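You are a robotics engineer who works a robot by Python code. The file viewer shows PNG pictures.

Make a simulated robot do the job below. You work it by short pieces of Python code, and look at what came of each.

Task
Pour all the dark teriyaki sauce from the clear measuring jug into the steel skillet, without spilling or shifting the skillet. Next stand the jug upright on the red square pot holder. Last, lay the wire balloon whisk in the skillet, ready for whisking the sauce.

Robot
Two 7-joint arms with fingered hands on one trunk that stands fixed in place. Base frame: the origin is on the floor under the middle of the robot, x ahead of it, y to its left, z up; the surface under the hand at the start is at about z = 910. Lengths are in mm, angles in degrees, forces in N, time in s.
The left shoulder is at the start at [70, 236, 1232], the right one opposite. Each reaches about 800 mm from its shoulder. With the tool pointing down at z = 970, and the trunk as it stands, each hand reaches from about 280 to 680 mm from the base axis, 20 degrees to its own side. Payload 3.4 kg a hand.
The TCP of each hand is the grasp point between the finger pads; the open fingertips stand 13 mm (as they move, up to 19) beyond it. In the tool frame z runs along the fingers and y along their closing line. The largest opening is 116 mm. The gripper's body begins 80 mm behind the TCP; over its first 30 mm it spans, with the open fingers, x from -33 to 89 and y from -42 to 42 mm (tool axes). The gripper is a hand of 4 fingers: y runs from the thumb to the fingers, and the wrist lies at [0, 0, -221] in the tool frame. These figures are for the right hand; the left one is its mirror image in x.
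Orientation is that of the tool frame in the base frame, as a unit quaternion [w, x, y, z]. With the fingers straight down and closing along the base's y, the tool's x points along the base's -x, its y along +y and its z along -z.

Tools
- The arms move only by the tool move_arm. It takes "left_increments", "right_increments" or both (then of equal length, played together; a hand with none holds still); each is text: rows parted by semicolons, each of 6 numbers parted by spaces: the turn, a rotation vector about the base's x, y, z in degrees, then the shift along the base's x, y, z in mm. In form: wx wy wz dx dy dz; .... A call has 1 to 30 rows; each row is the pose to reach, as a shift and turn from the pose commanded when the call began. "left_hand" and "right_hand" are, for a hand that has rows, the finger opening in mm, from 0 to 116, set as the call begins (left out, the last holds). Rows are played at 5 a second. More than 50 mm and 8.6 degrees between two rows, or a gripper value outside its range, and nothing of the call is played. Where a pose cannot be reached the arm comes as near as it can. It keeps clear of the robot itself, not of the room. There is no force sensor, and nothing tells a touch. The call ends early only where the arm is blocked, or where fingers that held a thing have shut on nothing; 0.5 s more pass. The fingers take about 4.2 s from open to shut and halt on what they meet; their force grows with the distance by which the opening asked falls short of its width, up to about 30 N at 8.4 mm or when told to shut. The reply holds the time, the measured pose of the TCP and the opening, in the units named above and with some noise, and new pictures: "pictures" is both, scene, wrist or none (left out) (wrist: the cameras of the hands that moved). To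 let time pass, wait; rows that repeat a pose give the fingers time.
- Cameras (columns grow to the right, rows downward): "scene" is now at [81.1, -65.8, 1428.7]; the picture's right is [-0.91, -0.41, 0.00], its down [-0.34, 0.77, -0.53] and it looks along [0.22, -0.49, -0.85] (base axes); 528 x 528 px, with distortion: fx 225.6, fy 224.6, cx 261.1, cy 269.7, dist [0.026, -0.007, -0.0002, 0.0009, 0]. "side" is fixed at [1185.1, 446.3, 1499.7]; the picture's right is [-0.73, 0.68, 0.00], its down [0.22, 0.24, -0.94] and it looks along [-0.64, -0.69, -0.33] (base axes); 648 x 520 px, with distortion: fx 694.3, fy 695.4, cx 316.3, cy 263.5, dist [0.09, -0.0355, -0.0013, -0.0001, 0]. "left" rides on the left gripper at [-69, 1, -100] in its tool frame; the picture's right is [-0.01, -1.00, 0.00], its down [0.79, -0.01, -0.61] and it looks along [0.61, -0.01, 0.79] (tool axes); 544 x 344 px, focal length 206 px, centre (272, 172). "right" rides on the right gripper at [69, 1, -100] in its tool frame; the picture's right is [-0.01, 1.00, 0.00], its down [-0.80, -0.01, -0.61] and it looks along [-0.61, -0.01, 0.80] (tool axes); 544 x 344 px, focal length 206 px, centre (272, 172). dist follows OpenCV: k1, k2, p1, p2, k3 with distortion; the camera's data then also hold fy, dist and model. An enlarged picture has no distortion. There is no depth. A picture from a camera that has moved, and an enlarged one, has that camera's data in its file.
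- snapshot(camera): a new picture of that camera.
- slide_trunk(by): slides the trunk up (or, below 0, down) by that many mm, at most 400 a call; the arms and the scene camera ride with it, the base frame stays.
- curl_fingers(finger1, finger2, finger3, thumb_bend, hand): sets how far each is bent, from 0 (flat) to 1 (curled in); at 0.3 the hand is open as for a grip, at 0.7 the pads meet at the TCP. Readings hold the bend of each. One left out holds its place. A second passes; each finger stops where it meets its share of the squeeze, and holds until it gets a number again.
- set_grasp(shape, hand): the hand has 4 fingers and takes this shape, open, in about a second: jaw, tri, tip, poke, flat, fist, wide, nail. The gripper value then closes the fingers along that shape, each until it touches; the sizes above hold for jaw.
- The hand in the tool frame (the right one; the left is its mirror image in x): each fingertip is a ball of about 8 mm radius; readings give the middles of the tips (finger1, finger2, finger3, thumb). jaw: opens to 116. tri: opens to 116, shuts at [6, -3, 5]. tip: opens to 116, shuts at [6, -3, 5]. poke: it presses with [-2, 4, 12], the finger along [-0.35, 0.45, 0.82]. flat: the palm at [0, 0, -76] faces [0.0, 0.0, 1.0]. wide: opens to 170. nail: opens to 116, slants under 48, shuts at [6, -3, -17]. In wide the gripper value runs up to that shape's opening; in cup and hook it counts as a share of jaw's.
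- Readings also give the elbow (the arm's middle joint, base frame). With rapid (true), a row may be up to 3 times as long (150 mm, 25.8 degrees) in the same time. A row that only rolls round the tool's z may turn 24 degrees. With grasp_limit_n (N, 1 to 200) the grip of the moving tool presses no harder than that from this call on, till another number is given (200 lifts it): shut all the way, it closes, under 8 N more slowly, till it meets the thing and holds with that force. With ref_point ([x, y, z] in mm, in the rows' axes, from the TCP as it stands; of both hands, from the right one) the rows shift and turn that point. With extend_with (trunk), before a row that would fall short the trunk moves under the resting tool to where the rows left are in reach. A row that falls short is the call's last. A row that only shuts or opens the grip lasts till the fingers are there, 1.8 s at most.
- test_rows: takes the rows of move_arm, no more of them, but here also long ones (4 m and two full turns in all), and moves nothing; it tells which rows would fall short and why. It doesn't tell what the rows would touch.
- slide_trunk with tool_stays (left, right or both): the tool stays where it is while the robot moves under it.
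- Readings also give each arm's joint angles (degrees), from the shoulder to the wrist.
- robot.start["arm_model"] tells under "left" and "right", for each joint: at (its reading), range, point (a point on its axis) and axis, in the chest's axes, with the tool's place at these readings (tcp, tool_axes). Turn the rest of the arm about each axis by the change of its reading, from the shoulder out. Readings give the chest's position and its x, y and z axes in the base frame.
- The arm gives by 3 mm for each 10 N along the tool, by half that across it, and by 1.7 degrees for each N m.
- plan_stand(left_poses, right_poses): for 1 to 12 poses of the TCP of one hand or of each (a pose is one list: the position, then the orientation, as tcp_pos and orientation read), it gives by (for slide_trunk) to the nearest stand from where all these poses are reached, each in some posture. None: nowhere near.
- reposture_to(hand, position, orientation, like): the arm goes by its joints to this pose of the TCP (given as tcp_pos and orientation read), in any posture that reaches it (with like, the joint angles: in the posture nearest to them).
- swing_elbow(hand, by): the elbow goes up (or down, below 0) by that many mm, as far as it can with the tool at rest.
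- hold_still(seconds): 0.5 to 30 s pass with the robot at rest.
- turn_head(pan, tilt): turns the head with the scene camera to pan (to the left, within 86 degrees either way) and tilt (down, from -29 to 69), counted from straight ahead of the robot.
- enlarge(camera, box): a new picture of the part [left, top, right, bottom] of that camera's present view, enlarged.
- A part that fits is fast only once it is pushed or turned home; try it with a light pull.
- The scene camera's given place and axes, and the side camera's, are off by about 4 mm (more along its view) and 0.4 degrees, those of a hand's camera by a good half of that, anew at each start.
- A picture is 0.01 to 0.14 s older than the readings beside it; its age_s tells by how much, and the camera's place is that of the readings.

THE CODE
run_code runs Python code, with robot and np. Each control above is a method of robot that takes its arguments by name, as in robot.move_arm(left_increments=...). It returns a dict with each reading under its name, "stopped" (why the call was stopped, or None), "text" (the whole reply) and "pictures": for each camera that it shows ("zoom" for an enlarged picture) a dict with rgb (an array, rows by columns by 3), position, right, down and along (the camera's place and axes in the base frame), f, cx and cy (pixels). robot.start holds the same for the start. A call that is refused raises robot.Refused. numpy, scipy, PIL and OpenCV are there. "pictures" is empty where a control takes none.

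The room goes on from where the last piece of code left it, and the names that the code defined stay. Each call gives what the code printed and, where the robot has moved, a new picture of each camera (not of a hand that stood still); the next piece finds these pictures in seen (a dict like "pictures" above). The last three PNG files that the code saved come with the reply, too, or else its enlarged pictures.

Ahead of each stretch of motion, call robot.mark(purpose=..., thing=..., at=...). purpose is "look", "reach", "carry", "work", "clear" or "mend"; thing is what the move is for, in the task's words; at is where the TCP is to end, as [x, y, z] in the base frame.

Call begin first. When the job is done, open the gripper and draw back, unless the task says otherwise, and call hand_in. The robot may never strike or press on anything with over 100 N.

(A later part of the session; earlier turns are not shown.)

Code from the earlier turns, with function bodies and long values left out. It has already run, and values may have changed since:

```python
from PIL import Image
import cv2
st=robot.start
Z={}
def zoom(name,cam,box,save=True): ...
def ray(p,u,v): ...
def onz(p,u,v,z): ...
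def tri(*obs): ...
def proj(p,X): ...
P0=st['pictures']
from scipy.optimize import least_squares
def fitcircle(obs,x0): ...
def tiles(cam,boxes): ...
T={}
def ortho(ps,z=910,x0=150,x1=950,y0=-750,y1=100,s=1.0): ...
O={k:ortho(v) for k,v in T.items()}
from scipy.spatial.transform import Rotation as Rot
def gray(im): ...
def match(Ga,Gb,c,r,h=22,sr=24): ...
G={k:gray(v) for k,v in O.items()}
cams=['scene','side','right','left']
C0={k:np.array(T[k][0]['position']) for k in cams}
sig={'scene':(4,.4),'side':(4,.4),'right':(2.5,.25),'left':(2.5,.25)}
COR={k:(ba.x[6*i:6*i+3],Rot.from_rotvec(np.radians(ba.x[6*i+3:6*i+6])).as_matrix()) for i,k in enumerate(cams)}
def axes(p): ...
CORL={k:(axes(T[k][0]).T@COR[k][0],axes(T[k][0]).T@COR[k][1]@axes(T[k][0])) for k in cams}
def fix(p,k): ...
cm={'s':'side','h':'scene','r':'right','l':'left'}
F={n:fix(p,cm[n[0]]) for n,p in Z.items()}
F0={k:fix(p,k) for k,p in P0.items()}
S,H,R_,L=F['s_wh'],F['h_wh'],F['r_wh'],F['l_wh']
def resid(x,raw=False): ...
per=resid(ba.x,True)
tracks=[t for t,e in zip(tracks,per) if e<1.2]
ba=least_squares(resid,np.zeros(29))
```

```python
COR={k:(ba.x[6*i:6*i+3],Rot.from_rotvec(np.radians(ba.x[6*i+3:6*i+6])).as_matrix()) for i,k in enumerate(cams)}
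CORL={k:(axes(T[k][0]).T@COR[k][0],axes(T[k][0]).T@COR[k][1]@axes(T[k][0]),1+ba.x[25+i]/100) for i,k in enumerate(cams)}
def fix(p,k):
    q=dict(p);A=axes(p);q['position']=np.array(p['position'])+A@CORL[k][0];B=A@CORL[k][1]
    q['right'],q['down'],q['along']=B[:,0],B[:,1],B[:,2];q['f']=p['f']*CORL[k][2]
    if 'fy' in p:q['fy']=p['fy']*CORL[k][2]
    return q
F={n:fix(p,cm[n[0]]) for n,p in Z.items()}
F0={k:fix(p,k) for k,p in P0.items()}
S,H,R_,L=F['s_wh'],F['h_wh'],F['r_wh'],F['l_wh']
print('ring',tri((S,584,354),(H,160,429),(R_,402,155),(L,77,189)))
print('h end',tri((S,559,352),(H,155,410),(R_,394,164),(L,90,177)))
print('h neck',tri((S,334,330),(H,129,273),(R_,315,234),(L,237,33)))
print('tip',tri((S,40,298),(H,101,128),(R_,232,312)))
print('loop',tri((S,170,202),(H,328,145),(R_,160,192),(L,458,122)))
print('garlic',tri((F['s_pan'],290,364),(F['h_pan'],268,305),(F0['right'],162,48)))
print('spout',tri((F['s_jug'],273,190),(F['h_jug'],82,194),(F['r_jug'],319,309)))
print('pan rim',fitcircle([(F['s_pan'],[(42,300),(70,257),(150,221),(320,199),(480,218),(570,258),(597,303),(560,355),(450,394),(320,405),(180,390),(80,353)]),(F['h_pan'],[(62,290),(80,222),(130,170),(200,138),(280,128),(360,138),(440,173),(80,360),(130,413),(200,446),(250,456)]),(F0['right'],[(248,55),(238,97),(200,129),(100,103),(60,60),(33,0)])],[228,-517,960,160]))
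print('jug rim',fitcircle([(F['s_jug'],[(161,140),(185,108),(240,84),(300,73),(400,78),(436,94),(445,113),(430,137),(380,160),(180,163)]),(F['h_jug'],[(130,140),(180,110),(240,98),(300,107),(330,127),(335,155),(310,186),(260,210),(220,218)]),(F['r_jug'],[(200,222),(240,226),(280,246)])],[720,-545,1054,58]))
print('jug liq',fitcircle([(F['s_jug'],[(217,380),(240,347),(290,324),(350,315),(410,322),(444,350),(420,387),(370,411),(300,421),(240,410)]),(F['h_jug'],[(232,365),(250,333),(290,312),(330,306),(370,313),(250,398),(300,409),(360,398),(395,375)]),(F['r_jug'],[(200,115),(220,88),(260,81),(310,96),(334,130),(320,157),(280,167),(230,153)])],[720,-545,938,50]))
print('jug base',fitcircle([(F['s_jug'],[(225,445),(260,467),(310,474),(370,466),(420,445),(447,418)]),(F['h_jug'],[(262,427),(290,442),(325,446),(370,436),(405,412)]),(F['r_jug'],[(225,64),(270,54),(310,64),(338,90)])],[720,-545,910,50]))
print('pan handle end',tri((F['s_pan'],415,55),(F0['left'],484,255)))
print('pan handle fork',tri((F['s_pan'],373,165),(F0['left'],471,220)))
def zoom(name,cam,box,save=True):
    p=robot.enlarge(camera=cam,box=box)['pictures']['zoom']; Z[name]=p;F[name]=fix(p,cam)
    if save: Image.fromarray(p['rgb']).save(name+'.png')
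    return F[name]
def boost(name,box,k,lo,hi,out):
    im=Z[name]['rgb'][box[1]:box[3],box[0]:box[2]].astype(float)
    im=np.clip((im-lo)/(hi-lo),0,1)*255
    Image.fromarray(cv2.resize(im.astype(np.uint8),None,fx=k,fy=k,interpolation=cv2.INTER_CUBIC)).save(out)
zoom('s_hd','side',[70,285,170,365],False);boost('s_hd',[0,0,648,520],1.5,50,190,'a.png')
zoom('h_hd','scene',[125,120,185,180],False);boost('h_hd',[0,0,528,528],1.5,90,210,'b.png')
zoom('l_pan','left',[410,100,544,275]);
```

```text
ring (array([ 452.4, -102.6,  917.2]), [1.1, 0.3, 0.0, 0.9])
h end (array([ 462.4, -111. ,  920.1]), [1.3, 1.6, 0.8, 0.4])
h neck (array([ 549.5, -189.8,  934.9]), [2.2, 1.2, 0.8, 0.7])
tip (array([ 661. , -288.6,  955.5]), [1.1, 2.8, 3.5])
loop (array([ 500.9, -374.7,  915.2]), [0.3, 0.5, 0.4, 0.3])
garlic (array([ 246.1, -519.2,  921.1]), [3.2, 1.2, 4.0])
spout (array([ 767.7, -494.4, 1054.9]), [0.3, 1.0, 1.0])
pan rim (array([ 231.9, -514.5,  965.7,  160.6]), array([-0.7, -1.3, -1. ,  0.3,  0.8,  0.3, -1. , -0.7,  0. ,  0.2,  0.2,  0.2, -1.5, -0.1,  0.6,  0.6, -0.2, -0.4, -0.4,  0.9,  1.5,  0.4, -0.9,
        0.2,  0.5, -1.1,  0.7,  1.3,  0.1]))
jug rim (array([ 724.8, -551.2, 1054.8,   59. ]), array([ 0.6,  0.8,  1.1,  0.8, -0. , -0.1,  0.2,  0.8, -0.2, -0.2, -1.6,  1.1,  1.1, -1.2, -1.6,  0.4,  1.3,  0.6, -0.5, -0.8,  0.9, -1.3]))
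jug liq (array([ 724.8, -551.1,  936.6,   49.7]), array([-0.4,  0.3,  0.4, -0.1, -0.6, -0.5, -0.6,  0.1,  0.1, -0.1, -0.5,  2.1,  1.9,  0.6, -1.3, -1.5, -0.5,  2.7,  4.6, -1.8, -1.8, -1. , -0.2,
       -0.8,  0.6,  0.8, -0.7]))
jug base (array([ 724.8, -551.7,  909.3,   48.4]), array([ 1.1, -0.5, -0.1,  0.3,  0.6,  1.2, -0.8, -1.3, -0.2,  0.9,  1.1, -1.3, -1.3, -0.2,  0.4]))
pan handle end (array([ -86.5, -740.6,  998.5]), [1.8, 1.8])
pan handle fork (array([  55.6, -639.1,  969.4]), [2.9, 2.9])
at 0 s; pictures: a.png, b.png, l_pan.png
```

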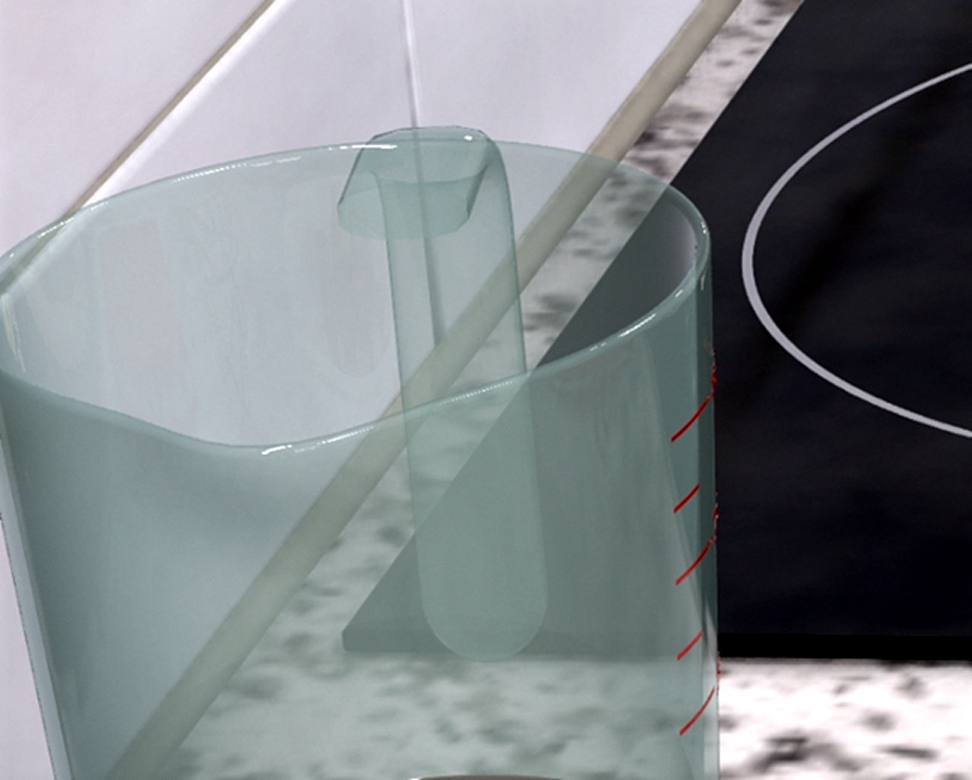

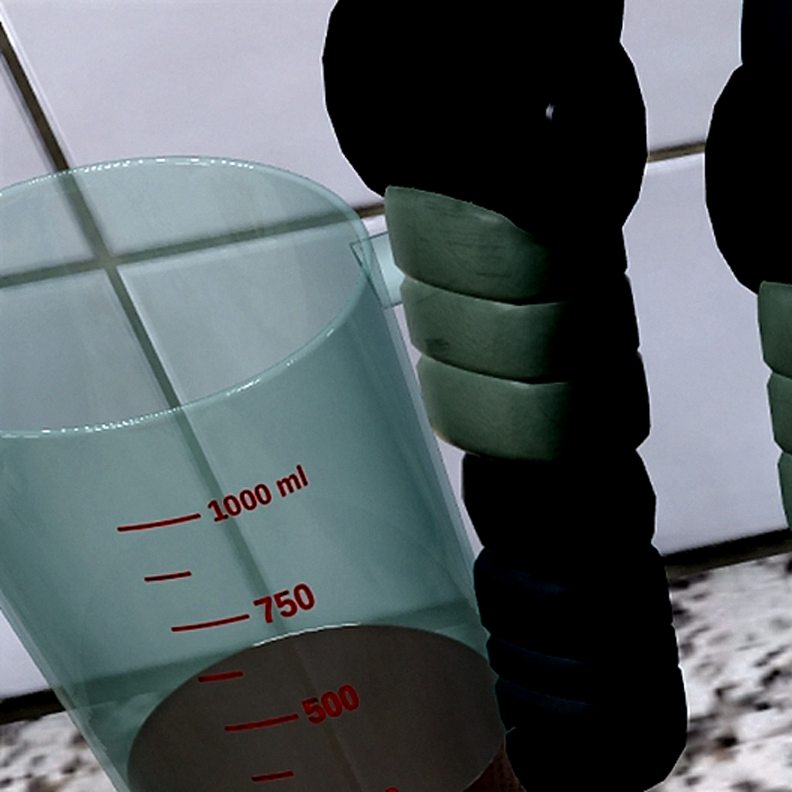

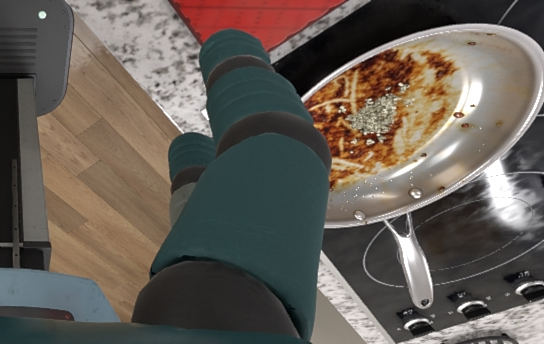

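```python
J0=np.array([724.8,-551.3,910.]);SP=53.
def hv(a): return np.array([np.cos(np.radians(a)),np.sin(np.radians(a)),0])
for sp in (52,53,54):
  nn=hv(sp+90);print(sp)
  for nm,(u,v) in dict(root=(405,212),top=(435,130),mid=(463,380),bot=(485,610),end=(489,660)).items():
    o,d=ray(F['s_hd'],u/1.5,v/1.5);X=o+d*((J0-o)@nn)/(d@nn);print('  ',nm,round((X-J0)@hv(sp),1),round(X[2],1))
for u,v in [(60,518),(200,345),(460,3)]:
    w=onz(F['s_jug'],u+8,v+5,910);print('wall n',(w[0]-w[1])*.7071,(w[0]+w[1])*.7071)
for u,v in [(0,388),(200,344),(528,273)]:
    w=onz(F['h_jug'],u,v,910);print('wall n',(w[0]-w[1])*.7071,(w[0]+w[1])*.7071)
print('bowl',tri((F0['side'],214,295),(F['h_pan'],181,72)),'pot',tri((F0['side'],239,245),(F0['scene'],338,147)))
AM=st['arm_model']['right']
AT=np.array(AM['at']);PT=np.array(AM['point']);AX=np.array(AM['axis']);AX/=np.linalg.norm(AX,axis=1)[:,None];RG=np.array(AM['range'])
def fk(q,chest):
    R=np.eye(3);t=np.zeros(3);pts=[]
    for i in range(7):
        pts.append(R@PT[i]+t)
        Ri=Rot.from_rotvec(AX[i]*np.radians(q[i]-AT[i])).as_matrix()
        t=t+R@(PT[i]-Ri@PT[i]);R=R@Ri
    return R@np.array(AM['tcp'])+t+chest,R@np.array(AM['tool_axes']).T,np.array(pts)+chest
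CH=np.array(st['chest position'])
print(fk(AT,CH))
for e in (2,10,20,30,45,60,90,120,144):
    q=AT.copy();q[3]=e;p=fk(q,CH)[2];print(e,np.linalg.norm(p[5]-p[1]))
```

```text
52
   root -48.1 1045.7
   top -77.9 1049.1
   mid -79.5 1000.2
   bot -78.0 955.3
   end -77.1 945.7
53
   root -52.2 1044.1
   top -84.6 1046.5
   mid -86.4 997.2
   bot -84.8 952.1
   end -83.7 942.5
54
   root -57.0 1042.1
   top -92.7 1043.3
   mid -94.7 993.6
   bot -92.9 948.3
   end -91.7 938.7
wall n 988.1945941466365 214.58186616650775
wall n 983.908475270861 61.12124299615169
wall n 981.7504317316874 -403.908454695151
wall n 985.3247368251477 316.31242044165015
wall n 985.4418063167797 196.95955472975254
wall n 984.3380791242973 -13.329643677950878
bowl (array([ 409.1, -710.8,  954.5]), [0.3, 0.3]) pot (array([ 157. , -959. ,  954.4]), [0.5, 0.5])
(array([ 261.6, -314.7, 1268.1]), array([[-1.    ,  0.0002,  0.0032],
       [ 0.0002,  1.    , -0.0014],
       [-0.0033, -0.0014, -1.    ]]), array([[  69. , -170.2, 1233.4],
       [  69. , -237.1, 1233.4],
       [  45.7, -304.7, 1273.7],
       [  13.4, -459.1, 1385.8],
       [  95.9, -425.2, 1433.7],
       [ 260.8, -314.3, 1489.5],
       [ 261. , -314.4, 1434.5]]))
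2 577.8619904945482
10 579.7549710590436
20 578.1600279910982
30 572.1767832521797
45 555.0834218312424
60 528.5226393648682
90 448.9936442883367
120 339.10797136590435
144 234.5405721974135
at 0 s; pictures: none, as the robot has not moved
```

```python
SP=54.;UP=np.array([0,0,1.])
def Rz(a): return Rot.from_rotvec(UP*np.radians(a)).as_matrix()
def Rax(v,a): return Rot.from_rotvec(np.array(v)/np.linalg.norm(v)*np.radians(a)).as_matrix()
def side_R(psi,al):
    z=hv(psi)*np.cos(np.radians(al))-UP*np.sin(np.radians(al));y=hv(psi-90);return np.stack([np.cross(y,z),y,z],1)
def quat(R): q=Rot.from_matrix(R).as_quat();return [float(q[3]),float(q[0]),float(q[1]),float(q[2])]
def mat(q): return Rot.from_quat([q[1],q[2],q[3],q[0]]).as_matrix()
def jac(q,chest):
    R=np.eye(3);t=np.zeros(3);pts=[];ax=[]
    for i in range(7):
        pts.append(R@PT[i]+t);ax.append(R@AX[i])
        Ri=Rot.from_rotvec(AX[i]*np.radians(q[i]-AT[i])).as_matrix()
        t=t+R@(PT[i]-Ri@PT[i]);R=R@Ri
    p=R@np.array(AM['tcp'])+t
    J=np.array([np.r_[np.cross(a,p-o),a*300] for a,o in zip(ax,pts)]).T
    return p+chest,R@np.array(AM['tool_axes']).T,J
def ik(p,R,q,chest,it=60,center=0.0):
    q=np.array(q,float)
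    for _ in range(it):
        pp,RR,J=jac(q,chest)
        e=np.r_[p-pp,Rot.from_matrix(R@RR.T).as_rotvec()*300]
        Ji=J.T@np.linalg.inv(J@J.T+100*np.eye(6))
        u=(q-RG.mean(1))/(RG[:,1]-RG[:,0])*2
        dq=np.degrees(Ji@e)-(np.eye(7)-np.linalg.pinv(J)@J)@(u**5)*center
        q=np.clip(q+dq*min(1,15/(np.abs(dq).max()+1e-9)),RG[:,0],RG[:,1])
    return q,np.linalg.norm(e)
AL=10.
Rg=side_R(-36,AL);Pg=J0+hv(-36)*1+UP*75
LIP=J0+hv(SP)*71+UP*145
lip_t=Rg.T@(LIP-Pg);base_t=Rg.T@(J0-Pg)
PAN=np.array([231.9,-514.5,965.7])
def pour_pose(psi,th,lip):
    R=Rax(hv(psi),-th)@side_R(psi,AL);return lip-R@lip_t,R
rng=np.random.default_rng(0)
def sols(p,R,ch,n=14):
    out=[]
    for _ in range(n):
        q,e=ik(p,R,rng.uniform(RG[:,0],RG[:,1])*.7,ch,150,6)
        if e<2 and not any(np.abs(q-o).max()<25 for o in out): out.append(q)
    return out
for dz in (0,120):
    ch=CH+UP*dz
    print('trunk',dz)
    for q in sols(Pg,Rg,ch): print(' grasp',q.round(),fk(q,ch)[2][3].round())
    for psi in (-20,-45,-75,-110):
        p,R=pour_pose(psi,110,np.r_[PAN[:2],1010])
        for q in sols(p,R,ch): print(' pour',psi,q.round(),fk(q,ch)[2][3].round(),fk(q,ch)[2][5].round())
```

```text
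trunk 0
 grasp [  56.   -1.   65.   44. -159.    2. -162.] [ 303. -257. 1090.]
 grasp [ 59.  -3.  73.  44.  55.  -5. -24.] [ 309. -252. 1101.]
 grasp [ 52.   1.  55.  44. -44.  -3.  94.] [ 296. -264. 1080.]
 grasp [  69.   -3.   98.   44. -118.   13.  124.] [ 325. -249. 1134.]
 grasp [  73.   42. -107.   44.   -8.  -39. -147.] [ 279. -400. 1162.]
 grasp [ 45.   9.  30.  44. 117.  12. -42.] [ 277. -293. 1062.]
 pour -20 [  4. -20. 102. 139.  84. -73. -81.] [  81. -171.  967.] [  26. -445. 1088.]
 pour -20 [ 163.   51.   90.  139.  -62. -113.  160.] [ 114. -466. 1379.] [  26. -445. 1088.]
 pour -20 [-46. -18.  72. 139. -67.  30.  91.] [-119. -181. 1040.] [  26. -445. 1088.]
 pour -20 [  23.  135. -113.  139.  -76.  -89.  151.] [  -9. -449. 1390.] [  26. -445. 1088.]
 pour -20 [  20.  134. -111.  139.  105.   91.  -28.] [  -0. -451. 1391.] [  26. -445. 1088.]
 pour -20 [160.  50.  92. 139. 119. 114. -19.] [ 122. -466. 1376.] [  26. -445. 1088.]
 pour -110 [ -12.   -7.   18.  133. -101.  -96.   40.] [  41. -213.  961.] [ 301. -309. 1088.]
 pour -110 [ -11.  -10.   19.  133.   78.   93. -140.] [  46. -200.  962.] [ 301. -309. 1088.]
trunk 120
 pour -20 [-50. -14.  55. 120. -30.  29.  42.] [-128. -194. 1166.] [  26. -445. 1088.]
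 pour -20 [   8.  102. -105.  120.  -67. -107.  147.] [  57. -510. 1384.] [  26. -445. 1088.]
 pour -20 [  12.  103. -108.  120.  112.  106.  -33.] [  53. -510. 1384.] [  26. -445. 1088.]
 pour -20 [  16.  -22.  112.  120.   86.  -81. -107.] [ 130. -159. 1097.] [  26. -445. 1088.]
 pour -45 [  56.  -21.  141.  130.   74.  -82. -125.] [ 273. -156. 1188.] [  75. -365. 1088.]
 pour -45 [ -63.   -7.   31.  130. -104.  -33.  113.] [-163. -216. 1207.] [  75. -365. 1088.]
 pour -45 [-59. -14.  34. 130.  68.  26. -63.] [-150. -188. 1194.] [  75. -365. 1088.]
 pour -75 [-49.  -0.  14. 131. -85. -74.  79.] [-120. -244. 1154.] [ 171. -306. 1088.]
 pour -75 [ -49.   -2.   15.  131.   94.   72. -101.] [-119. -235. 1152.] [ 171. -306. 1088.]
 pour -75 [-54.  23.   7. 131. 108.  95. -97.] [-116. -348. 1183.] [ 171. -306. 1088.]
 pour -110 [-17.  -9.  18. 115. -97. -98.  64.] [  15. -203. 1086.] [ 301. -309. 1088.]
 pour -110 [ -17.  -11.   20.  115.   81.   97. -116.] [  18. -195. 1086.] [ 301. -309. 1088.]
at 0 s; pictures: none, as the robot has not moved
```

```python
from scipy.spatial.transform import Slerp
def lin(a,b,n):
    s=Slerp([0,1],Rot.from_matrix([a[1],b[1]]))
    return [(a[0]+(b[0]-a[0])*t,s(t).as_matrix()) for t in np.linspace(0,1,n+1)[1:]]
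def follow(q,poses,ch,c=1.0):
    m=1e9;em=0
    for p,R in poses:
        q,e=ik(p,R,q,ch,8,c);m=min(m,np.minimum(q-RG[:,0],RG[:,1]-q).min());em=max(em,e)
    return q,round(m),round(em,1)
HOLD=np.array([429.,-303.,922.])
for dz in (0,-50):
  ch=CH+UP*dz
  for q0 in ([45,15,15,44,90,15,0],[50,35,-40,44,30,30,90]):
    qg,e=ik(Pg,Rg,q0,ch);print('dz',dz,'grasp',qg.round(),fk(qg,ch)[2][3].round())
    for psi in (0,15,30):
        a=(Pg,Rg);b=(Pg+[-60,40,90],Rg)
        c=pour_pose(psi,0,np.r_[PAN[:2],1150])
        q,m,e=follow(qg,lin(a,b,5)+lin(b,c,20),ch);print('  psi',psi,'over',q.round(),m,e,fk(q,ch)[2][3].round())
        ps=[pour_pose(psi,t,np.r_[PAN[:2],np.interp(t,[0,80,115],[1150,1020,1010])]) for t in np.linspace(0,115,24)]
        q2,m,e=follow(q,ps,ch);print('        pour',q2.round(),m,e,fk(q2,ch)[2][3].round(),fk(q2,ch)[2][5].round())
        for ps2 in (15,35):
            R=side_R(ps2,AL);d=(HOLD-R@base_t,R)
            q3,m,e=follow(q,lin(c,d,15),ch);print('        place',ps2,q3.round(),m,e,fk(q3,ch)[2][3].round(),fk(q3,ch)[2][5].round())
```

```text
dz 0 grasp [ 44.  11.  25.  44. 118.  14. -37.] [ 273. -300. 1060.]
  psi 0 over [-55.  13.  79. 112. 128. -58.  19.] 0 98.2 [-140. -326. 1079.]
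        pour [-17.  -7.  92. 125. 105. -73. -87.] 13 0.0 [ -12. -233.  971.] [  15. -513. 1088.]
        place 15 [-34.  -0.  27. 135.  73. -42.  33.] 8 0.0 [ -62. -250.  992.] [ 219. -359. 1035.]
        place 35 [-27.  13.  33. 122.  94. -59.  23.] 14 0.0 [ -28. -314.  988.] [ 251. -428. 1035.]
  psi 15 over [-50.  25.  78.  99. 131. -73.  15.] 0 90.8 [-109. -377. 1078.]
        pour [-17.   5.  90. 113. 112. -86. -88.] 18 0.0 [ -10. -288.  975.] [  22. -569. 1088.]
        place 15 [-33.  -1.  28. 135.  73. -43.  33.] 9 0.0 [ -60. -246.  991.] [ 219. -359. 1035.]
        place 35 [-27.  13.  33. 122.  94. -59.  23.] 18 0.0 [ -27. -314.  988.] [ 251. -428. 1035.]
  psi 30 over [-46.  36.  74.  86. 134. -87.  10.] 0 105.9 [ -72. -422. 1086.]
        pour [-18.  15.  86. 101. 118. -96. -90.] 19 0.0 [  -8. -338.  989.] [  43. -622. 1088.]
        place 15 [-34.  -1.  28. 135.  73. -42.  33.] 9 0.0 [ -61. -248.  991.] [ 219. -359. 1035.]
        place 35 [-27.  14.  33. 122.  95. -59.  23.] 22 0.0 [ -29. -317.  989.] [ 251. -428. 1035.]
dz 0 grasp [55. -1. 62. 44.  5. -2. 37.] [ 301. -258. 1088.]
  psi 0 over [ -8.  11.  97. 112.  91. -97.  33.] 0 15.3 [  28. -318.  974.]
        pour [ -9.  -6.  96. 125. 100. -81. -85.] 17 0.0 [  24. -235.  962.] [  15. -513. 1088.]
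        place 15 [-20. -22.  38. 135.  66. -64.  23.] 1 0.0 [   2. -153.  980.] [ 219. -359. 1035.]
        place 35 [-13.  -5.  43. 122.  81. -80.  22.] 16 0.0 [  29. -232.  961.] [ 251. -428. 1035.]
  psi 15 over [  -7.   21.   92.   99.   95. -107.   29.] 0 15.3 [  37. -363.  991.]
        pour [-12.   5.  93. 113. 108. -90. -86.] 10 0.0 [  12. -288.  969.] [  22. -569. 1088.]
        place 15 [-20. -21.  38. 135.  66. -63.  23.] 2 0.0 [   1. -154.  980.] [ 219. -359. 1035.]
        place 35 [-14.  -4.  42. 122.  82. -79.  22.] 10 0.0 [  24. -238.  962.] [ 251. -428. 1035.]
  psi 30 over [  -7.   30.   86.   86.  100. -114.   24.] 0 15.3 [  45. -400. 1014.]
        pour [-15.  15.  88. 101. 115. -99. -89.] 3 0.0 [   5. -337.  985.] [  43. -622. 1088.]
        place 15 [-22. -19.  36. 135.  67. -61.  25.] 4 0.0 [  -7. -163.  980.] [ 219. -359. 1035.]
        place 35 [-16.  -2.  40. 122.  84. -76.  23.] 4 0.0 [  15. -248.  964.] [ 251. -428. 1035.]
dz -50 grasp [ 42.  14.  17.  54. 141.  23. -53.] [ 267. -310. 1007.]
  psi 0 over [  69.   40.  116.  130.  164.  115. -172.] 0 676.1 [ 245. -432. 1101.]
        pour [-57.   1.  79. 130. 139. -42. -99.] 0 721.4 [-158. -268. 1031.] [  15. -513. 1088.]
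        place 15 [  94.  -23.  136.  144.  164.  115. -172.] 0 511.7 [ 329. -149. 1181.] [ 184. -367. 1026.]
        place 35 [  74.  -23.  122.  144.  164.  115. -172.] 0 561.1 [ 316. -153. 1096.] [ 148. -399. 1033.]
  psi 15 over [  65.   45.  116.  117.  164.  115. -172.] 0 458.7 [ 223. -448. 1099.]
        pour [ -61.   13.   79.  118.  152.  -55. -107.] 0 851.0 [-157. -325. 1053.] [  22. -569. 1088.]
        place 15 [  94.  -23.  136.  144.  164.  115. -172.] 0 615.2 [ 329. -149. 1181.] [ 184. -367. 1026.]
        place 35 [  74.  -23.  122.  144.  164.  115. -172.] 0 694.3 [ 316. -153. 1096.] [ 147. -399. 1033.]
  psi 30 over [  63.   49.  116.  102.  164.  115. -172.] 0 479.0 [ 205. -461. 1100.]
        pour [  67.   36.   98.   87.   70.  115. -107.] 0 996.1 [ 257. -419. 1099.] [ 113. -688. 1113.]
        place 15 [  94.  -23.  136.  144.  164.  115. -172.] 0 689.8 [ 329. -149. 1181.] [ 184. -367. 1026.]
        place 35 [  74.  -23.  122.  144.  164.  115. -172.] 0 791.4 [ 315. -153. 1095.] [ 147. -399. 1033.]
dz -50 grasp [ 58.  -6.  64.  54. -15. -10.  52.] [ 310. -237. 1051.]
  psi 0 over [  -3.   18.   99.  115.   89. -103.   42.] 1 0.0 [  51. -347.  932.]
        pour [ -9.  -1.  98. 130.  99. -81. -75.] 13 0.0 [  25. -263.  913.] [  15. -513. 1088.]
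        place 15 [-17. -19.  38. 142.  61. -68.  34.] 1 0.0 [  14. -164.  924.] [ 219. -359. 1035.]
        place 35 [-11.  -2.  43. 129.  81. -81.  32.] 12 0.0 [  38. -249.  911.] [ 251. -428. 1035.]
  psi 15 over [  -3.   26.   94.  102.   95. -110.   38.] 1 0.0 [  54. -384.  952.]
        pour [-11.  10.  95. 118. 108. -90. -77.] 7 0.0 [  18. -312.  924.] [  22. -569. 1088.]
        place 15 [-19. -17.  37. 142.  62. -66.  36.] 2 0.0 [   6. -172.  924.] [ 219. -359. 1035.]
        place 35 [-13.   0.  42. 129.  82. -79.  33.] 7 0.0 [  30. -258.  912.] [ 251. -428. 1035.]
  psi 30 over [  -6.   35.   87.   89.  103. -115.   32.] 0 0.0 [  51. -417.  976.]
        pour [-13.  20.  91. 105. 116. -98. -80.] 2 0.0 [  14. -356.  942.] [  43. -622. 1088.]
        place 15 [-21. -14.  36. 142.  63. -63.  37.] 2 0.0 [  -6. -187.  924.] [ 219. -359. 1035.]
        place 35 [-15.   3.  41. 129.  84. -75.  33.] 3 0.0 [  18. -272.  915.] [ 251. -428. 1035.]
at 0 s; pictures: none, as the robot has not moved
```

```python
Ppre=Pg-hv(-36)*150+UP*60
for q0 in ([25,15,10,85,-30,-35,130],[25,28,-5,85,-30,-35,145]):
    qp,e=ik(Ppre,Rg,q0,CH);print('pre',Ppre.round(),qp.round(),e)
    for t in np.linspace(0,1,11):
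        p,R,pts=fk(AT+(qp-AT)*t,CH);print('  ',p.round(),'n',round((p[0]-p[1])*.707),R[:,2].round(2),'wr',pts[5].round(),'el',pts[3].round())
    qg,m,e=follow(qp,lin((Ppre,Rg),(Pg,Rg),8),CH);print('grasp',qg.round(),m,e,fk(qg,CH)[2][3].round())
    ch=CH+UP*120
    for psi in (-10,5,20):
        a=(Pg+UP*120,Rg)
        c=pour_pose(psi,0,np.r_[PAN[:2],1150])
        q,m,e=follow(qg,lin(a,c,20),ch);print('  psi',psi,'over',q.round(),m,e,fk(q,ch)[2][3].round())
        ps=[pour_pose(psi,t,np.r_[PAN[:2],np.interp(t,[0,80,115],[1150,1020,1010])]) for t in np.linspace(0,115,24)]
        q2,m,e=follow(q,ps,ch);print('        pour',q2.round(),m,e,fk(q2,ch)[2][3].round(),fk(q2,ch)[2][5].round())
        for ps2 in (0,20):
            R=side_R(ps2,AL);d=(HOLD-R@base_t,R)
            q3,m,e=follow(q,lin(c,d,15),ch);print('        place',ps2,q3.round(),m,e,fk(q3,ch)[2][3].round(),fk(q3,ch)[2][5].round())
for u,v in [(20,115),(253,50)]:
    o,d=ray(F0['side'],u,v)
    for n in (600,640,680):
        X=o+d*(n-o@hv(-45))/(d@hv(-45));print('cab',n,round(X@hv(45)),round(X[2]))
```

```text
pre [ 604. -464. 1045.] [ 10.  11.  10. 104. -32. -46. 127.] 2.7503227495855407e-13
   [ 262. -315. 1268.] n 407 [ 0. -0. -1.] wr [ 261. -314. 1490.] el [  13. -459. 1386.]
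   [ 319. -268. 1269.] n 415 [ 0.17  0.35 -0.92] wr [ 280. -346. 1472.] el [  41. -486. 1346.]
   [ 368. -229. 1294.] n 422 [ 0.3   0.66 -0.69] wr [ 301. -374. 1447.] el [  67. -504. 1301.]
   [ 414. -212. 1335.] n 442 [ 0.4   0.84 -0.36] wr [ 324. -398. 1414.] el [  91. -510. 1252.]
   [ 457. -224. 1378.] n 481 [0.5  0.87 0.02] wr [ 346. -416. 1375.] el [ 113. -507. 1202.]
   [ 500. -265. 1405.] n 541 [0.59 0.73 0.34] wr [ 368. -426. 1329.] el [ 130. -492. 1151.]
   [ 541. -326. 1402.] n 614 [0.7  0.46 0.55] wr [ 387. -427. 1280.] el [ 142. -468. 1103.]
   [ 579. -393. 1361.] n 687 [0.79 0.12 0.6 ] wr [ 403. -419. 1228.] el [ 149. -435. 1060.]
   [ 605. -448. 1280.] n 745 [ 0.86 -0.22  0.47] wr [ 416. -400. 1176.] el [ 152. -394. 1023.]
   [ 616. -475. 1170.] n 771 [ 0.87 -0.46  0.19] wr [ 424. -373. 1127.] el [ 151. -346.  995.]
   [ 604. -464. 1045.] n 755 [ 0.8  -0.58 -0.17] wr [ 428. -336. 1084.] el [ 146. -295.  976.]
grasp [ 44.  12.  23.  44. -61. -14. 145.] 27 0.0 [ 272. -303. 1060.]
  psi -10 over [-66.  15.  53. 106. -17.  37. 156.] 0 53.3 [-160. -330. 1232.]
        pour [-34. -16.  70. 115. -56.  51.  59.] 0 12.9 [ -74. -187. 1124.] [  18. -475. 1088.]
        place 0 [-39.  10.   7. 116. -26.   3. 128.] 0 11.1 [ -78. -288. 1127.] [ 212. -303. 1036.]
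        place 20 [-40.  34.   6. 109. -24.  17. 142.] 0 11.1 [ -52. -392. 1162.] [ 225. -377. 1036.]
  psi 5 over [-66.  26.  54.  93. -20.  53. 160.] 0 38.7 [-139. -379. 1242.]
        pour [-34.  -5.  72. 104. -54.  66.  62.] 0 0.5 [ -76. -243. 1120.] [  16. -532. 1088.]
        place 0 [-39.  10.   7. 116. -28.   3. 130.] 0 0.0 [ -78. -288. 1127.] [ 212. -303. 1036.]
        place 20 [-39.  34.   6. 109. -25.  17. 143.] 0 0.0 [ -52. -391. 1161.] [ 225. -377. 1036.]
  psi 20 over [-66.  40.  50.  80. -16.  68. 156.] 0 18.9 [-100. -431. 1257.]
        pour [-35.   8.  69.  92. -49.  78.  61.] 1 0.0 [ -76. -304. 1129.] [  27. -587. 1088.]
        place 0 [-39.  10.   7. 116. -26.   3. 128.] 0 0.0 [ -78. -288. 1127.] [ 212. -303. 1036.]
        place 20 [-40.  34.   6. 109. -22.  16. 141.] 1 0.0 [ -52. -394. 1162.] [ 225. -377. 1036.]
pre [ 604. -464. 1045.] [  9.  27.  -1. 104. -29. -53. 144.] 2.5981885622195835e-13
   [ 262. -315. 1268.] n 407 [ 0. -0. -1.] wr [ 261. -314. 1490.] el [  13. -459. 1386.]
   [ 320. -270. 1266.] n 417 [ 0.17  0.34 -0.93] wr [ 282. -345. 1471.] el [  38. -483. 1352.]
   [ 374. -233. 1286.] n 429 [ 0.31  0.63 -0.72] wr [ 306. -372. 1444.] el [  62. -500. 1314.]
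   [ 424. -216. 1319.] n 453 [ 0.43  0.81 -0.41] wr [ 329. -394. 1410.] el [  83. -509. 1272.]
   [ 473. -225. 1354.] n 494 [ 0.55  0.84 -0.07] wr [ 352. -410. 1370.] el [ 102. -510. 1227.]
   [ 520. -261. 1375.] n 552 [0.66 0.71 0.22] wr [ 374. -419. 1325.] el [ 118. -503. 1183.]
   [ 564. -315. 1369.] n 621 [0.78 0.47 0.42] wr [ 392. -419. 1276.] el [ 129. -488. 1138.]
   [ 599. -376. 1330.] n 689 [0.87 0.16 0.47] wr [ 407. -411. 1226.] el [ 137. -466. 1096.]
   [ 621. -429. 1257.] n 743 [ 0.92 -0.16  0.37] wr [ 418. -394. 1176.] el [ 140. -436. 1058.]
   [ 624. -461. 1158.] n 767 [ 0.9  -0.42  0.14] wr [ 425. -369. 1127.] el [ 140. -401. 1025.]
   [ 604. -464. 1045.] n 755 [ 0.8  -0.58 -0.17] wr [ 428. -336. 1084.] el [ 136. -362.  998.]
grasp [ 42.  18.   8.  44. -56. -20. 155.] 17 0.0 [ 263. -326. 1060.]
  psi -10 over [-66.  15.  53. 106. -17.  37. 157.] 0 47.1 [-160. -329. 1232.]
        pour [-34. -16.  70. 115. -56.  51.  59.] 0 12.1 [ -74. -187. 1124.] [  18. -475. 1088.]
        place 0 [-39.  10.   7. 116. -26.   3. 128.] 0 10.3 [ -78. -288. 1127.] [ 212. -303. 1036.]
        place 20 [-40.  34.   6. 109. -24.  17. 142.] 0 10.3 [ -52. -392. 1161.] [ 225. -377. 1036.]
  psi 5 over [-66.  26.  54.  93. -20.  53. 160.] 0 32.3 [-139. -379. 1242.]
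        pour [-34.  -5.  72. 104. -54.  66.  62.] 0 0.5 [ -76. -243. 1120.] [  16. -532. 1088.]
        place 0 [-39.  10.   7. 116. -28.   3. 130.] 0 0.0 [ -78. -288. 1127.] [ 212. -303. 1036.]
        place 20 [-39.  34.   6. 109. -25.  17. 143.] 0 0.0 [ -52. -391. 1161.] [ 225. -377. 1036.]
  psi 20 over [-66.  40.  50.  80. -16.  68. 156.] 0 16.0 [-100. -431. 1257.]
        pour [-35.   8.  69.  92. -49.  78.  61.] 1 0.0 [ -76. -304. 1129.] [  27. -587. 1088.]
        place 0 [-39.  10.   7. 116. -26.   3. 128.] 0 0.0 [ -78. -288. 1127.] [ 212. -303. 1036.]
        place 20 [-40.  34.   6. 109. -22.  16. 141.] 1 0.0 [ -52. -394. 1162.] [ 225. -377. 1036.]
cab 600 984 1476
cab 640 896 1465
cab 680 809 1454
cab 600 528 1475
cab 640 205 1463
cab 680 -119 1451
at 0 s; pictures: none, as the robot has not moved
```

```python
from scipy.optimize import minimize
qp,e=ik(Ppre,Rg,[25,15,10,85,-30,-35,130],CH)
def jpath(qs,n=8):
    out=[fk(qs[0],CH)]
    for a,b in zip(qs[:-1],qs[1:]):
        out+=[fk(a+(b-a)*t,CH) for t in np.linspace(0,1,n+1)[1:]]
    return out
def cost(qm):
    P=jpath([AT,qm,qp])
    L=sum(np.linalg.norm(a[0]-b[0])+100*Rot.from_matrix(a[1]@b[1].T).magnitude() for a,b in zip(P[:-1],P[1:]))
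    return L+0.004*(((qm-AT)**2).sum()+((qm-qp)**2).sum())
r=minimize(cost,(AT+qp)/2,bounds=[(a+8,b-8) for a,b in RG],method='L-BFGS-B',options=dict(maxiter=60))
qm=r.x;print(qm.round(),r.fun,cost((AT+qp)/2))
for p,R,pts in jpath([AT,qm,qp],6): print('  ',p.round(),'n',round((p[0]-p[1])*.707),R[:,2].round(2),'cam',(p+R@[89,0,-100]).round(),'wr',pts[5].round(),'el',pts[3].round())
pm,Rm,_=fk(qm,CH)
q=qm
for ps in lin((pm,Rm),(Ppre,Rg),10):
    q,m,e=follow(q,[ps],CH);print(q.round(),e)
def rows_from(cur,poses):
    return '; '.join(' '.join('%.2f'%v for v in np.r_[np.degrees(Rot.from_matrix(R@cur[1].T).as_rotvec()),p-cur[0]]) for p,R in poses)
cur=(np.array(st['right_tcp_pos']),mat(st['right_orientation']))
print(robot.test_rows(right_increments=rows_from(cur,lin(cur,(Ppre,Rg),8)+[(Pg,Rg)]))['text'])
```

```text
[-14.  94.   2.  78.  -9.  63. 122.] 1045.8599084686505 1324.0453033455506
   [ 262. -315. 1268.] n 407 [ 0. -0. -1.] cam [ 172. -315. 1368.] wr [ 261. -314. 1490.] el [  13. -459. 1386.]
   [ 303. -296. 1262.] n 423 [-0.01  0.29 -0.96] cam [ 215. -321. 1360.] wr [ 306. -359. 1474.] el [  42. -473. 1373.]
   [ 347. -289. 1256.] n 450 [ 0.    0.54 -0.84] cam [ 259. -331. 1347.] wr [ 347. -407. 1443.] el [  66. -484. 1354.]
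   [ 396. -297. 1244.] n 490 [ 0.07  0.72 -0.69] cam [ 304. -347. 1327.] wr [ 380. -457. 1396.] el [  84. -494. 1331.]
   [ 444. -324. 1219.] n 543 [ 0.2   0.83 -0.53] cam [ 346. -372. 1297.] wr [ 400. -507. 1336.] el [  97. -501. 1304.]
   [ 486. -369. 1178.] n 604 [ 0.37  0.84 -0.4 ] cam [ 382. -406. 1254.] wr [ 404. -554. 1266.] el [ 103. -507. 1276.]
   [ 511. -430. 1117.] n 665 [ 0.56  0.76 -0.33] cam [ 407. -449. 1199.] wr [ 388. -598. 1191.] el [ 102. -510. 1248.]
   [ 555. -442. 1103.] n 705 [ 0.78  0.61 -0.16] cam [ 439. -441. 1169.] wr [ 382. -576. 1138.] el [  89. -507. 1186.]
   [ 590. -456. 1096.] n 740 [ 0.93  0.38 -0.  ] cam [ 472. -431. 1154.] wr [ 385. -540. 1097.] el [  86. -489. 1125.]
   [ 614. -470. 1092.] n 766 [0.99 0.1  0.1 ] cam [ 502. -425. 1151.] wr [ 395. -493. 1070.] el [  92. -457. 1070.]
   [ 623. -480. 1085.] n 780 [ 0.98 -0.18  0.11] cam [ 524. -422. 1153.] wr [ 407. -441. 1060.] el [ 106. -412. 1024.]
   [ 620. -481. 1069.] n 778 [ 0.91 -0.42  0.02] cam [ 536. -420. 1154.] wr [ 419. -387. 1065.] el [ 124. -357.  992.]
   [ 604. -464. 1045.] n 755 [ 0.8  -0.58 -0.17] cam [ 537. -415. 1150.] wr [ 428. -336. 1084.] el [ 146. -295.  976.]
[  3.  99. -25.  85.   9.  53. 114.] 0.0
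[  9. 101. -36.  91.  24.  44. 107.] 0.0
[ 16. 101. -45.  97.  41.  35.  97.] 0.0
[ 23.  99. -53. 102.  63.  29.  80.] 0.0
[ 28.  97. -59. 106.  93.  27.  56.] 0.0
[ 29.  93. -59. 109. 120.  31.  34.] 0.0
[ 30.  88. -58. 111. 139.  39.  20.] 0.0
[ 31.  81. -56. 111. 152.  49.  12.] 0.0
[ 34.  74. -55. 108. 160.  59.   7.] 0.0
[ 35.  65. -51. 104. 164.  68.   4.] 6.5
right hand would fall short: row 9 (row 9: joint 2, 5 at its end (1 is at the shoulder); short by 122.0 mm and 1.0 degrees; another posture of the arm reaches the last pose; with extend_with the robot looks for a place from which the rows are in reach)
right fingertips at the last pose, as now bent (base frame): [[692.0, -609.0, 1004.0], [686.0, -606.0, 966.0], [764.0, -499.0, 966.0], [769.0, -503.0, 1004.0]]
at 0 s; pictures: scene, side
```

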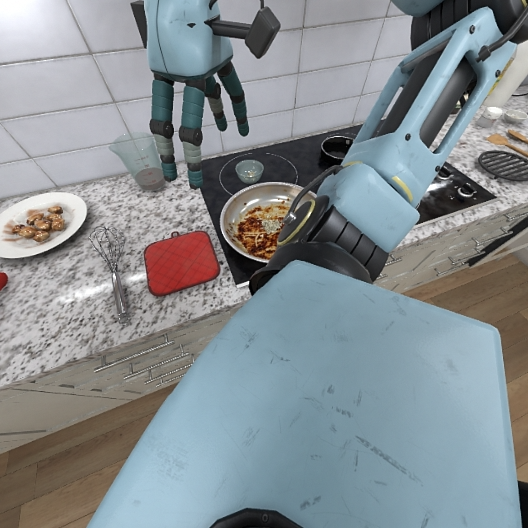

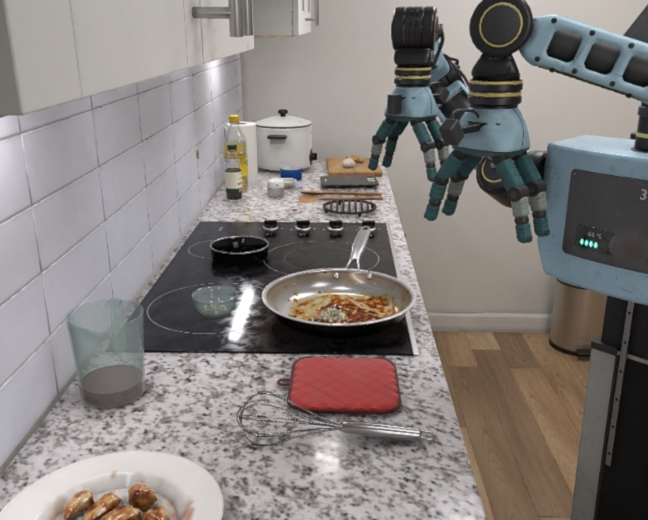

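```python
def clear_pt(p):
    n=(p[0]-p[1])*.7071
    dc=np.hypot(max(338-n,0),max(p[2]-915,0))
    r=np.linalg.norm(p[:2]-PAN[:2]);dp=np.hypot(max(r-161,0),max(p[2]-966,0))
    a=np.array([100,-607,960.]);b=np.array([-95,-747,1005.]);t=np.clip((p-a)@(b-a)/((b-a)@(b-a)),0,1)
    return min(dc,dp,np.linalg.norm(a+t*(b-a)-p)-12)
def clear_arm(pts): return min(clear_pt(pts[3]+(pts[5]-pts[3])*t)+20*t for t in (0,.25,.5,.75,1))
Pg=J0+hv(-36)*1+UP*78
lip_t=Rg.T@(LIP-Pg);base_t=Rg.T@(J0-Pg)
Ppre=Pg-hv(-36)*115+UP*75
qp,e=ik(Ppre,Rg,[25,20,5,85,-30,-35,135],CH);print(qp.round(),clear_arm(fk(qp,CH)[2]))
def cost2(qm):
    P=jpath([AT,qm,qp])
    c=cost(qm)
    for p,R,pts in P:
        c+=0.5*max(0,108-clear_arm(pts))**2
        for s in (-70,70):
            f=p+R@[0,s,5];d=np.hypot(max(np.linalg.norm((f-J0)[:2])-70,0),max(f[2]-1055,0));c+=0.3*max(0,55-d)**2
    return c
r=minimize(cost2,qm,bounds=[(a+8,b-8) for a,b in RG],method='L-BFGS-B',options=dict(maxiter=60))
qm=r.x;print(qm.round(),r.fun)
for p,R,pts in jpath([AT,qm,qp],6): print('  ',p.round(),'n',round((p[0]-p[1])*.707),R[:,2].round(2),'wr',pts[5].round(),'el',pts[3].round(),round(clear_arm(pts)))
zoom('s_arm','side',[350,0,648,240]);
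```

```text
[ 17.  19.   6.  97. -28. -48. 132.] 44.01670946389174
[126. 139. -95. 133. -17.  54. 117.] 3923.999780982047
   [ 262. -315. 1268.] n 407 [ 0. -0. -1.] wr [ 261. -314. 1490.] el [  13. -459. 1386.] 425
   [ 265. -318. 1264.] n 412 [ 0.13  0.18 -0.98] wr [ 237. -357. 1480.] el [ -28. -457. 1366.] 414
   [ 271. -322. 1265.] n 420 [ 0.29  0.37 -0.89] wr [ 208. -403. 1461.] el [ -64. -456. 1334.] 394
   [ 281. -327. 1272.] n 430 [ 0.46  0.54 -0.71] wr [ 180. -446. 1429.] el [ -91. -454. 1290.] 364
   [ 293. -332. 1285.] n 442 [ 0.6   0.66 -0.45] wr [ 161. -479. 1384.] el [-104. -450. 1236.] 326
   [ 306. -336. 1303.] n 454 [ 0.67  0.73 -0.13] wr [ 157. -497. 1332.] el [-102. -445. 1179.] 278
   [ 319. -337. 1325.] n 464 [0.66 0.72 0.2 ] wr [ 171. -497. 1281.] el [ -81. -438. 1122.] 223
   [ 398. -327. 1372.] n 513 [0.75 0.66 0.1 ] wr [ 233. -473. 1350.] el [ -36. -490. 1206.] 264
   [ 472. -275. 1422.] n 528 [0.73 0.65 0.2 ] wr [ 310. -419. 1378.] el [  50. -511. 1248.] 283
   [ 533. -236. 1459.] n 543 [0.7  0.58 0.41] wr [ 377. -364. 1368.] el [ 143. -502. 1231.] 265
   [ 597. -270. 1452.] n 613 [0.76 0.29 0.58] wr [ 428. -333. 1324.] el [ 205. -466. 1164.] 198
   [ 659. -378. 1331.] n 733 [ 0.89 -0.19  0.41] wr [ 462. -336. 1240.] el [ 216. -407. 1074.] 108
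   [ 633. -484. 1063.] n 790 [ 0.8  -0.58 -0.17] wr [ 456. -356. 1102.] el [ 171. -331.  996.] 44
at 0 s; pictures: s_arm.png
```

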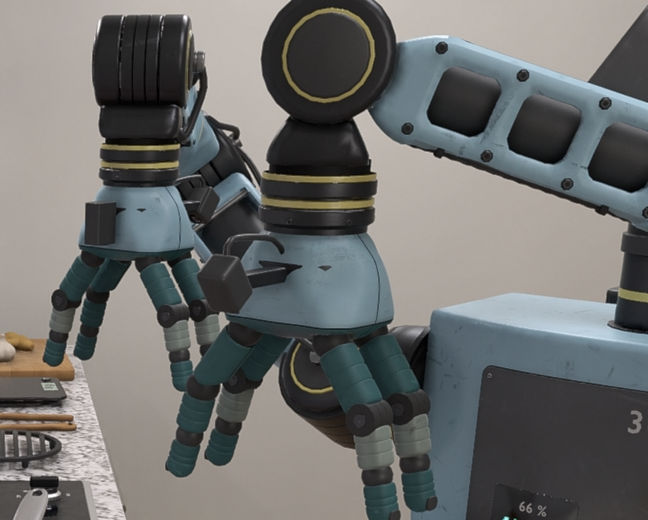

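```python
for q0 in ([25,55,-40,97,152,65,0],):
    qp,e=ik(Ppre,Rg,q0,CH);print('pre',qp.round(),e,round(clear_arm(fk(qp,CH)[2])))
    for p,R,pts in jpath([AT,qp],10): print('  ',p.round(),'n',round((p[0]-p[1])*.707),R[:,2].round(2),'wr',pts[5].round(),'el',pts[3].round(),round(clear_arm(pts)))
    r=minimize(cost2,(AT+qp)/2,bounds=[(a+8,b-8) for a,b in RG],method='L-BFGS-B',options=dict(maxiter=60))
    qm=r.x;print(qm.round(),r.fun,cost2((AT+qp)/2))
    for p,R,pts in jpath([AT,qm,qp],5): print('  ',p.round(),'n',round((p[0]-p[1])*.707),R[:,2].round(2),'wr',pts[5].round(),'el',pts[3].round(),round(clear_arm(pts)))
def show(q,poses,ch,every=1,c=1.0):
    for i,ps in enumerate(poses):
        q,m,e=follow(q,[ps],ch,c);pts=fk(q,ch)[2]
        if i%every==every-1 or i==len(poses)-1: print('   ',ps[0].round(),q.round(),m,e,'el',pts[3].round(),round(clear_arm(pts)))
    return q
print('approach');Pa=Pg-hv(-36)*45
qg=show(qp,lin((Ppre,Rg),(Pa,Rg),3)+lin((Pa,Rg),(Pg,Rg),2),CH)
for dz in (0,110):
    print('carry trunk',dz);ch=CH+UP*dz
    a=(Pg+UP*110,Rg);c=pour_pose(5,35,np.array([250,-515,1110.]))
    q=show(qg,[a]+lin(a,c,20),ch,3)
    ps=[pour_pose(5,t,np.r_[250,-515,np.interp(t,[35,80,115],[1110,1020,1010])]) for t in np.linspace(35,115,17)]
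    print('pour');q=show(q,ps,ch,4)
    print('back');q=show(q,ps[::-1],ch,17)
    R=side_R(10,AL);d=(HOLD-R@base_t,R);d1=(d[0]+UP*90,R)
    q=show(q,lin(c,d1,12)+lin(d1,d,3),ch,3)
```

```text
pre [ 28.  56. -34.  97. 164.  61.  -9.] 0.9062766188829642 134
   [ 262. -315. 1268.] n 407 [ 0. -0. -1.] wr [ 261. -314. 1490.] el [  13. -459. 1386.] 425
   [ 243. -250. 1279.] n 349 [-0.18  0.45 -0.88] wr [ 282. -350. 1473.] el [  29. -477. 1361.] 397
   [ 229. -209. 1331.] n 310 [-0.34  0.78 -0.53] wr [ 305. -381. 1448.] el [  45. -492. 1334.] 369
   [ 230. -209. 1406.] n 310 [-0.44  0.89 -0.05] wr [ 329. -407. 1416.] el [  62. -503. 1305.] 339
   [ 256. -252. 1477.] n 359 [-0.44  0.78  0.44] wr [ 353. -425. 1379.] el [  78. -509. 1275.] 309
   [ 307. -330. 1518.] n 450 [-0.31  0.48  0.82] wr [ 376. -436. 1336.] el [  95. -511. 1245.] 279
   [ 379. -421. 1510.] n 566 [-0.09  0.07  0.99] wr [ 398. -437. 1290.] el [ 112. -508. 1214.] 248
   [ 461. -500. 1448.] n 680 [ 0.19 -0.32  0.93] wr [ 418. -430. 1242.] el [ 127. -501. 1184.] 218
   [ 539. -544. 1339.] n 766 [ 0.47 -0.59  0.66] wr [ 435. -414. 1194.] el [ 142. -490. 1155.] 189
   [ 600. -540. 1203.] n 806 [ 0.69 -0.68  0.26] wr [ 448. -389. 1146.] el [ 156. -475. 1127.] 161
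   [ 633. -484. 1063.] n 790 [ 0.8  -0.58 -0.17] wr [ 456. -356. 1101.] el [ 168. -456. 1100.] 134
[ 34.  97. -72.  97.  49.  77.  65.] 1307.374541711134 1763.128835607385
   [ 262. -315. 1268.] n 407 [ 0. -0. -1.] wr [ 261. -314. 1490.] el [  13. -459. 1386.] 425
   [ 264. -280. 1250.] n 384 [-0.2   0.5  -0.84] wr [ 309. -390. 1437.] el [  27. -477. 1360.] 397
   [ 288. -263. 1259.] n 389 [-0.24  0.86 -0.45] wr [ 341. -454. 1358.] el [  40. -492. 1332.] 367
   [ 337. -279. 1263.] n 435 [-0.08  1.    0.01] wr [ 354. -500. 1261.] el [  52. -503. 1302.] 315
   [ 398. -325. 1231.] n 511 [0.24 0.91 0.34] wr [ 345. -526. 1156.] el [  63. -509. 1272.] 210
   [ 446. -387. 1150.] n 589 [0.6  0.67 0.43] wr [ 312. -536. 1055.] el [  73. -512. 1243.] 109
   [ 505. -421. 1201.] n 655 [0.67 0.33 0.66] wr [ 356. -494. 1054.] el [  97. -510. 1214.] 108
   [ 548. -469. 1215.] n 719 [ 0.71 -0.08  0.7 ] wr [ 392. -452. 1059.] el [ 118. -503. 1184.] 114
   [ 582. -509. 1188.] n 771 [ 0.73 -0.43  0.53] wr [ 420. -414. 1070.] el [ 137. -492. 1155.] 136
   [ 610. -518. 1130.] n 797 [ 0.76 -0.62  0.2 ] wr [ 441. -382. 1085.] el [ 154. -476. 1127.] 145
   [ 633. -484. 1063.] n 790 [ 0.8  -0.58 -0.17] wr [ 456. -356. 1101.] el [ 168. -456. 1100.] 134
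approach
    [ 651. -498. 1038.] [ 30.  52. -34.  88. 160.  55.  -8.] 4 0.0 el [ 179. -443. 1089.] 123
    [ 670. -512. 1013.] [ 32.  47. -34.  78. 156.  49.  -6.] 8 0.0 el [ 194. -428. 1079.] 109
    [ 689. -525.  988.] [ 35.  42. -35.  66. 151.  42.  -3.] 13 0.0 el [ 212. -409. 1073.] 94
    [ 707. -539.  988.] [ 40.  39. -34.  57. 148.  37.  -3.] 16 0.0 el [ 231. -396. 1078.] 100
    [ 726. -552.  988.] [ 46.  35. -34.  45. 144.  31.  -1.] 20 0.0 el [ 254. -380. 1088.] 111
carry trunk 0
    [ 679. -558. 1098.] [ 32.  49. -19.  79. 164.  41. -32.] 0 32.7 el [ 193. -437. 1091.] 125
    [ 609. -567. 1097.] [  7.  69. -11.  97. 164.  38. -18.] 0 44.3 el [ 110. -491. 1136.] 170
    [ 539. -576. 1097.] [-45.  71.  35. 108. 164.  29. -12.] 0 9.1 el [  34. -501. 1166.] 177
    [ 469. -584. 1097.] [-65.  57.  55. 115. 162.  14. -18.] 1 0.0 el [ -41. -480. 1164.] 175
    [ 399. -593. 1096.] [-66.  43.  63. 117. 151.  -5. -15.] 0 39.2 el [ -93. -442. 1147.] 184
    [ 329. -602. 1096.] [-62.  28.  68. 114. 134. -29. -10.] 4 0.0 el [-128. -390. 1118.] 172
    [ 259. -611. 1096.] [-54.  20.  78. 108. 130. -54. -15.] 12 0.0 el [-128. -358. 1084.] 167
pour
    [ 259. -612. 1091.] [-43.  16.  80. 109. 119. -59. -26.] 23 0.0 el [-101. -341. 1043.] 158
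    [ 259. -602. 1084.] [-34.  10.  81. 111. 112. -63. -45.] 32 0.0 el [ -74. -314. 1011.] 140
    [ 257. -582. 1088.] [-27.   4.  83. 115. 110. -66. -65.] 27 0.0 el [ -52. -287.  992.] 129
    [ 254. -553. 1101.] [-23.  -1.  85. 121. 109. -70. -84.] 22 0.0 el [ -35. -260.  980.] 127
    [ 254. -546. 1103.] [-22.  -3.  86. 122. 109. -71. -89.] 20 0.0 el [ -30. -252.  977.] 126
back
    [ 259. -611. 1096.] [-30.  17.  85. 108. 107. -72.  -4.] 36 0.0 el [ -57. -343. 1013.] 143
    [ 302. -534. 1094.] [-30.   8.  77. 124. 100. -67.  11.] 20 0.0 el [ -59. -305. 1000.] 135
    [ 345. -457. 1093.] [-30.   2.  66. 137.  90. -62.  26.] 7 0.0 el [ -57. -275.  992.] 135
    [ 387. -380. 1091.] [-29.  -1.  51. 144.  74. -58.  42.] 0 22.2 el [ -48. -253.  985.] 133
    [ 430. -303. 1090.] [-26.  -5.  31. 144.  53. -55.  57.] 0 58.4 el [ -26. -228.  976.] 127
    [ 430. -303. 1000.] [-34.  -5.  25. 137.  65. -39.  37.] 7 0.0 el [ -64. -227.  993.] 94
carry trunk 110
    [ 679. -558. 1098.] [ 31.  46. -30.  65. 149.  33.  -5.] 15 0.0 el [ 195. -423. 1184.] 199
    [ 609. -567. 1097.] [ 10.  61. -24.  84. 146.  33.   4.] 18 0.0 el [ 121. -471. 1209.] 183
    [ 539. -576. 1097.] [-21.  79. -10.  96. 132.  37.  29.] 32 0.0 el [  75. -505. 1281.] 177
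    [ 469. -584. 1097.] [-29. 108. -34. 102. 125.  60.  61.] 37 0.0 el [ 123. -502. 1394.] 175
    [ 399. -593. 1096.] [-26. 114. -52. 104. 114.  73.  68.] 33 0.0 el [ 124. -497. 1415.] 175
    [ 329. -602. 1096.] [-26. 114. -66. 102. 105.  84.  70.] 31 0.0 el [ 117. -498. 1417.] 174
    [ 259. -611. 1096.] [-26. 111. -78.  96.  97.  95.  70.] 20 0.0 el [ 106. -502. 1406.] 167
pour
    [ 259. -612. 1091.] [-21. 109. -80.  96.  97.  94.  53.] 21 0.0 el [  96. -505. 1400.] 158
    [ 259. -602. 1084.] [-18. 106. -82.  97.  98.  95.  30.] 20 0.0 el [  87. -508. 1388.] 147
    [ 257. -582. 1088.] [-15. 105. -84. 100.  97.  99.   6.] 16 0.0 el [  83. -509. 1385.] 149
    [ 254. -553. 1101.] [-12. 106. -87. 106.  95. 102. -19.] 13 0.0 el [  80. -508. 1388.] 148
    [ 254. -546. 1103.] [-12. 105. -87. 107.  95. 103. -25.] 12 0.0 el [  79. -508. 1387.] 146
back
    [ 259. -611. 1096.] [ -6. 110. -91.  96.  90.  89.  69.] 26 0.0 el [  75. -503. 1412.] 167
    [ 302. -534. 1094.] [ -4. 115. -85. 112.  90.  80.  66.] 32 0.0 el [  77. -497. 1432.] 184
    [ 345. -457. 1093.] [ -1. 114. -78. 124.  94.  70.  63.] 20 0.0 el [  76. -498. 1431.] 185
    [ 387. -380. 1091.] [  3. 108. -71. 131. 102.  61.  56.] 13 0.0 el [  75. -505. 1403.] 185
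    [ 430. -303. 1090.] [  7.  95. -63. 134. 114.  52.  45.] 10 0.0 el [  82. -512. 1343.] 183
    [ 430. -303. 1000.] [  4.  78. -66. 116. 103.  52.  49.] 28 0.0 el [  86. -500. 1264.] 94
at 0 s; pictures: none, as the robot has not moved
```

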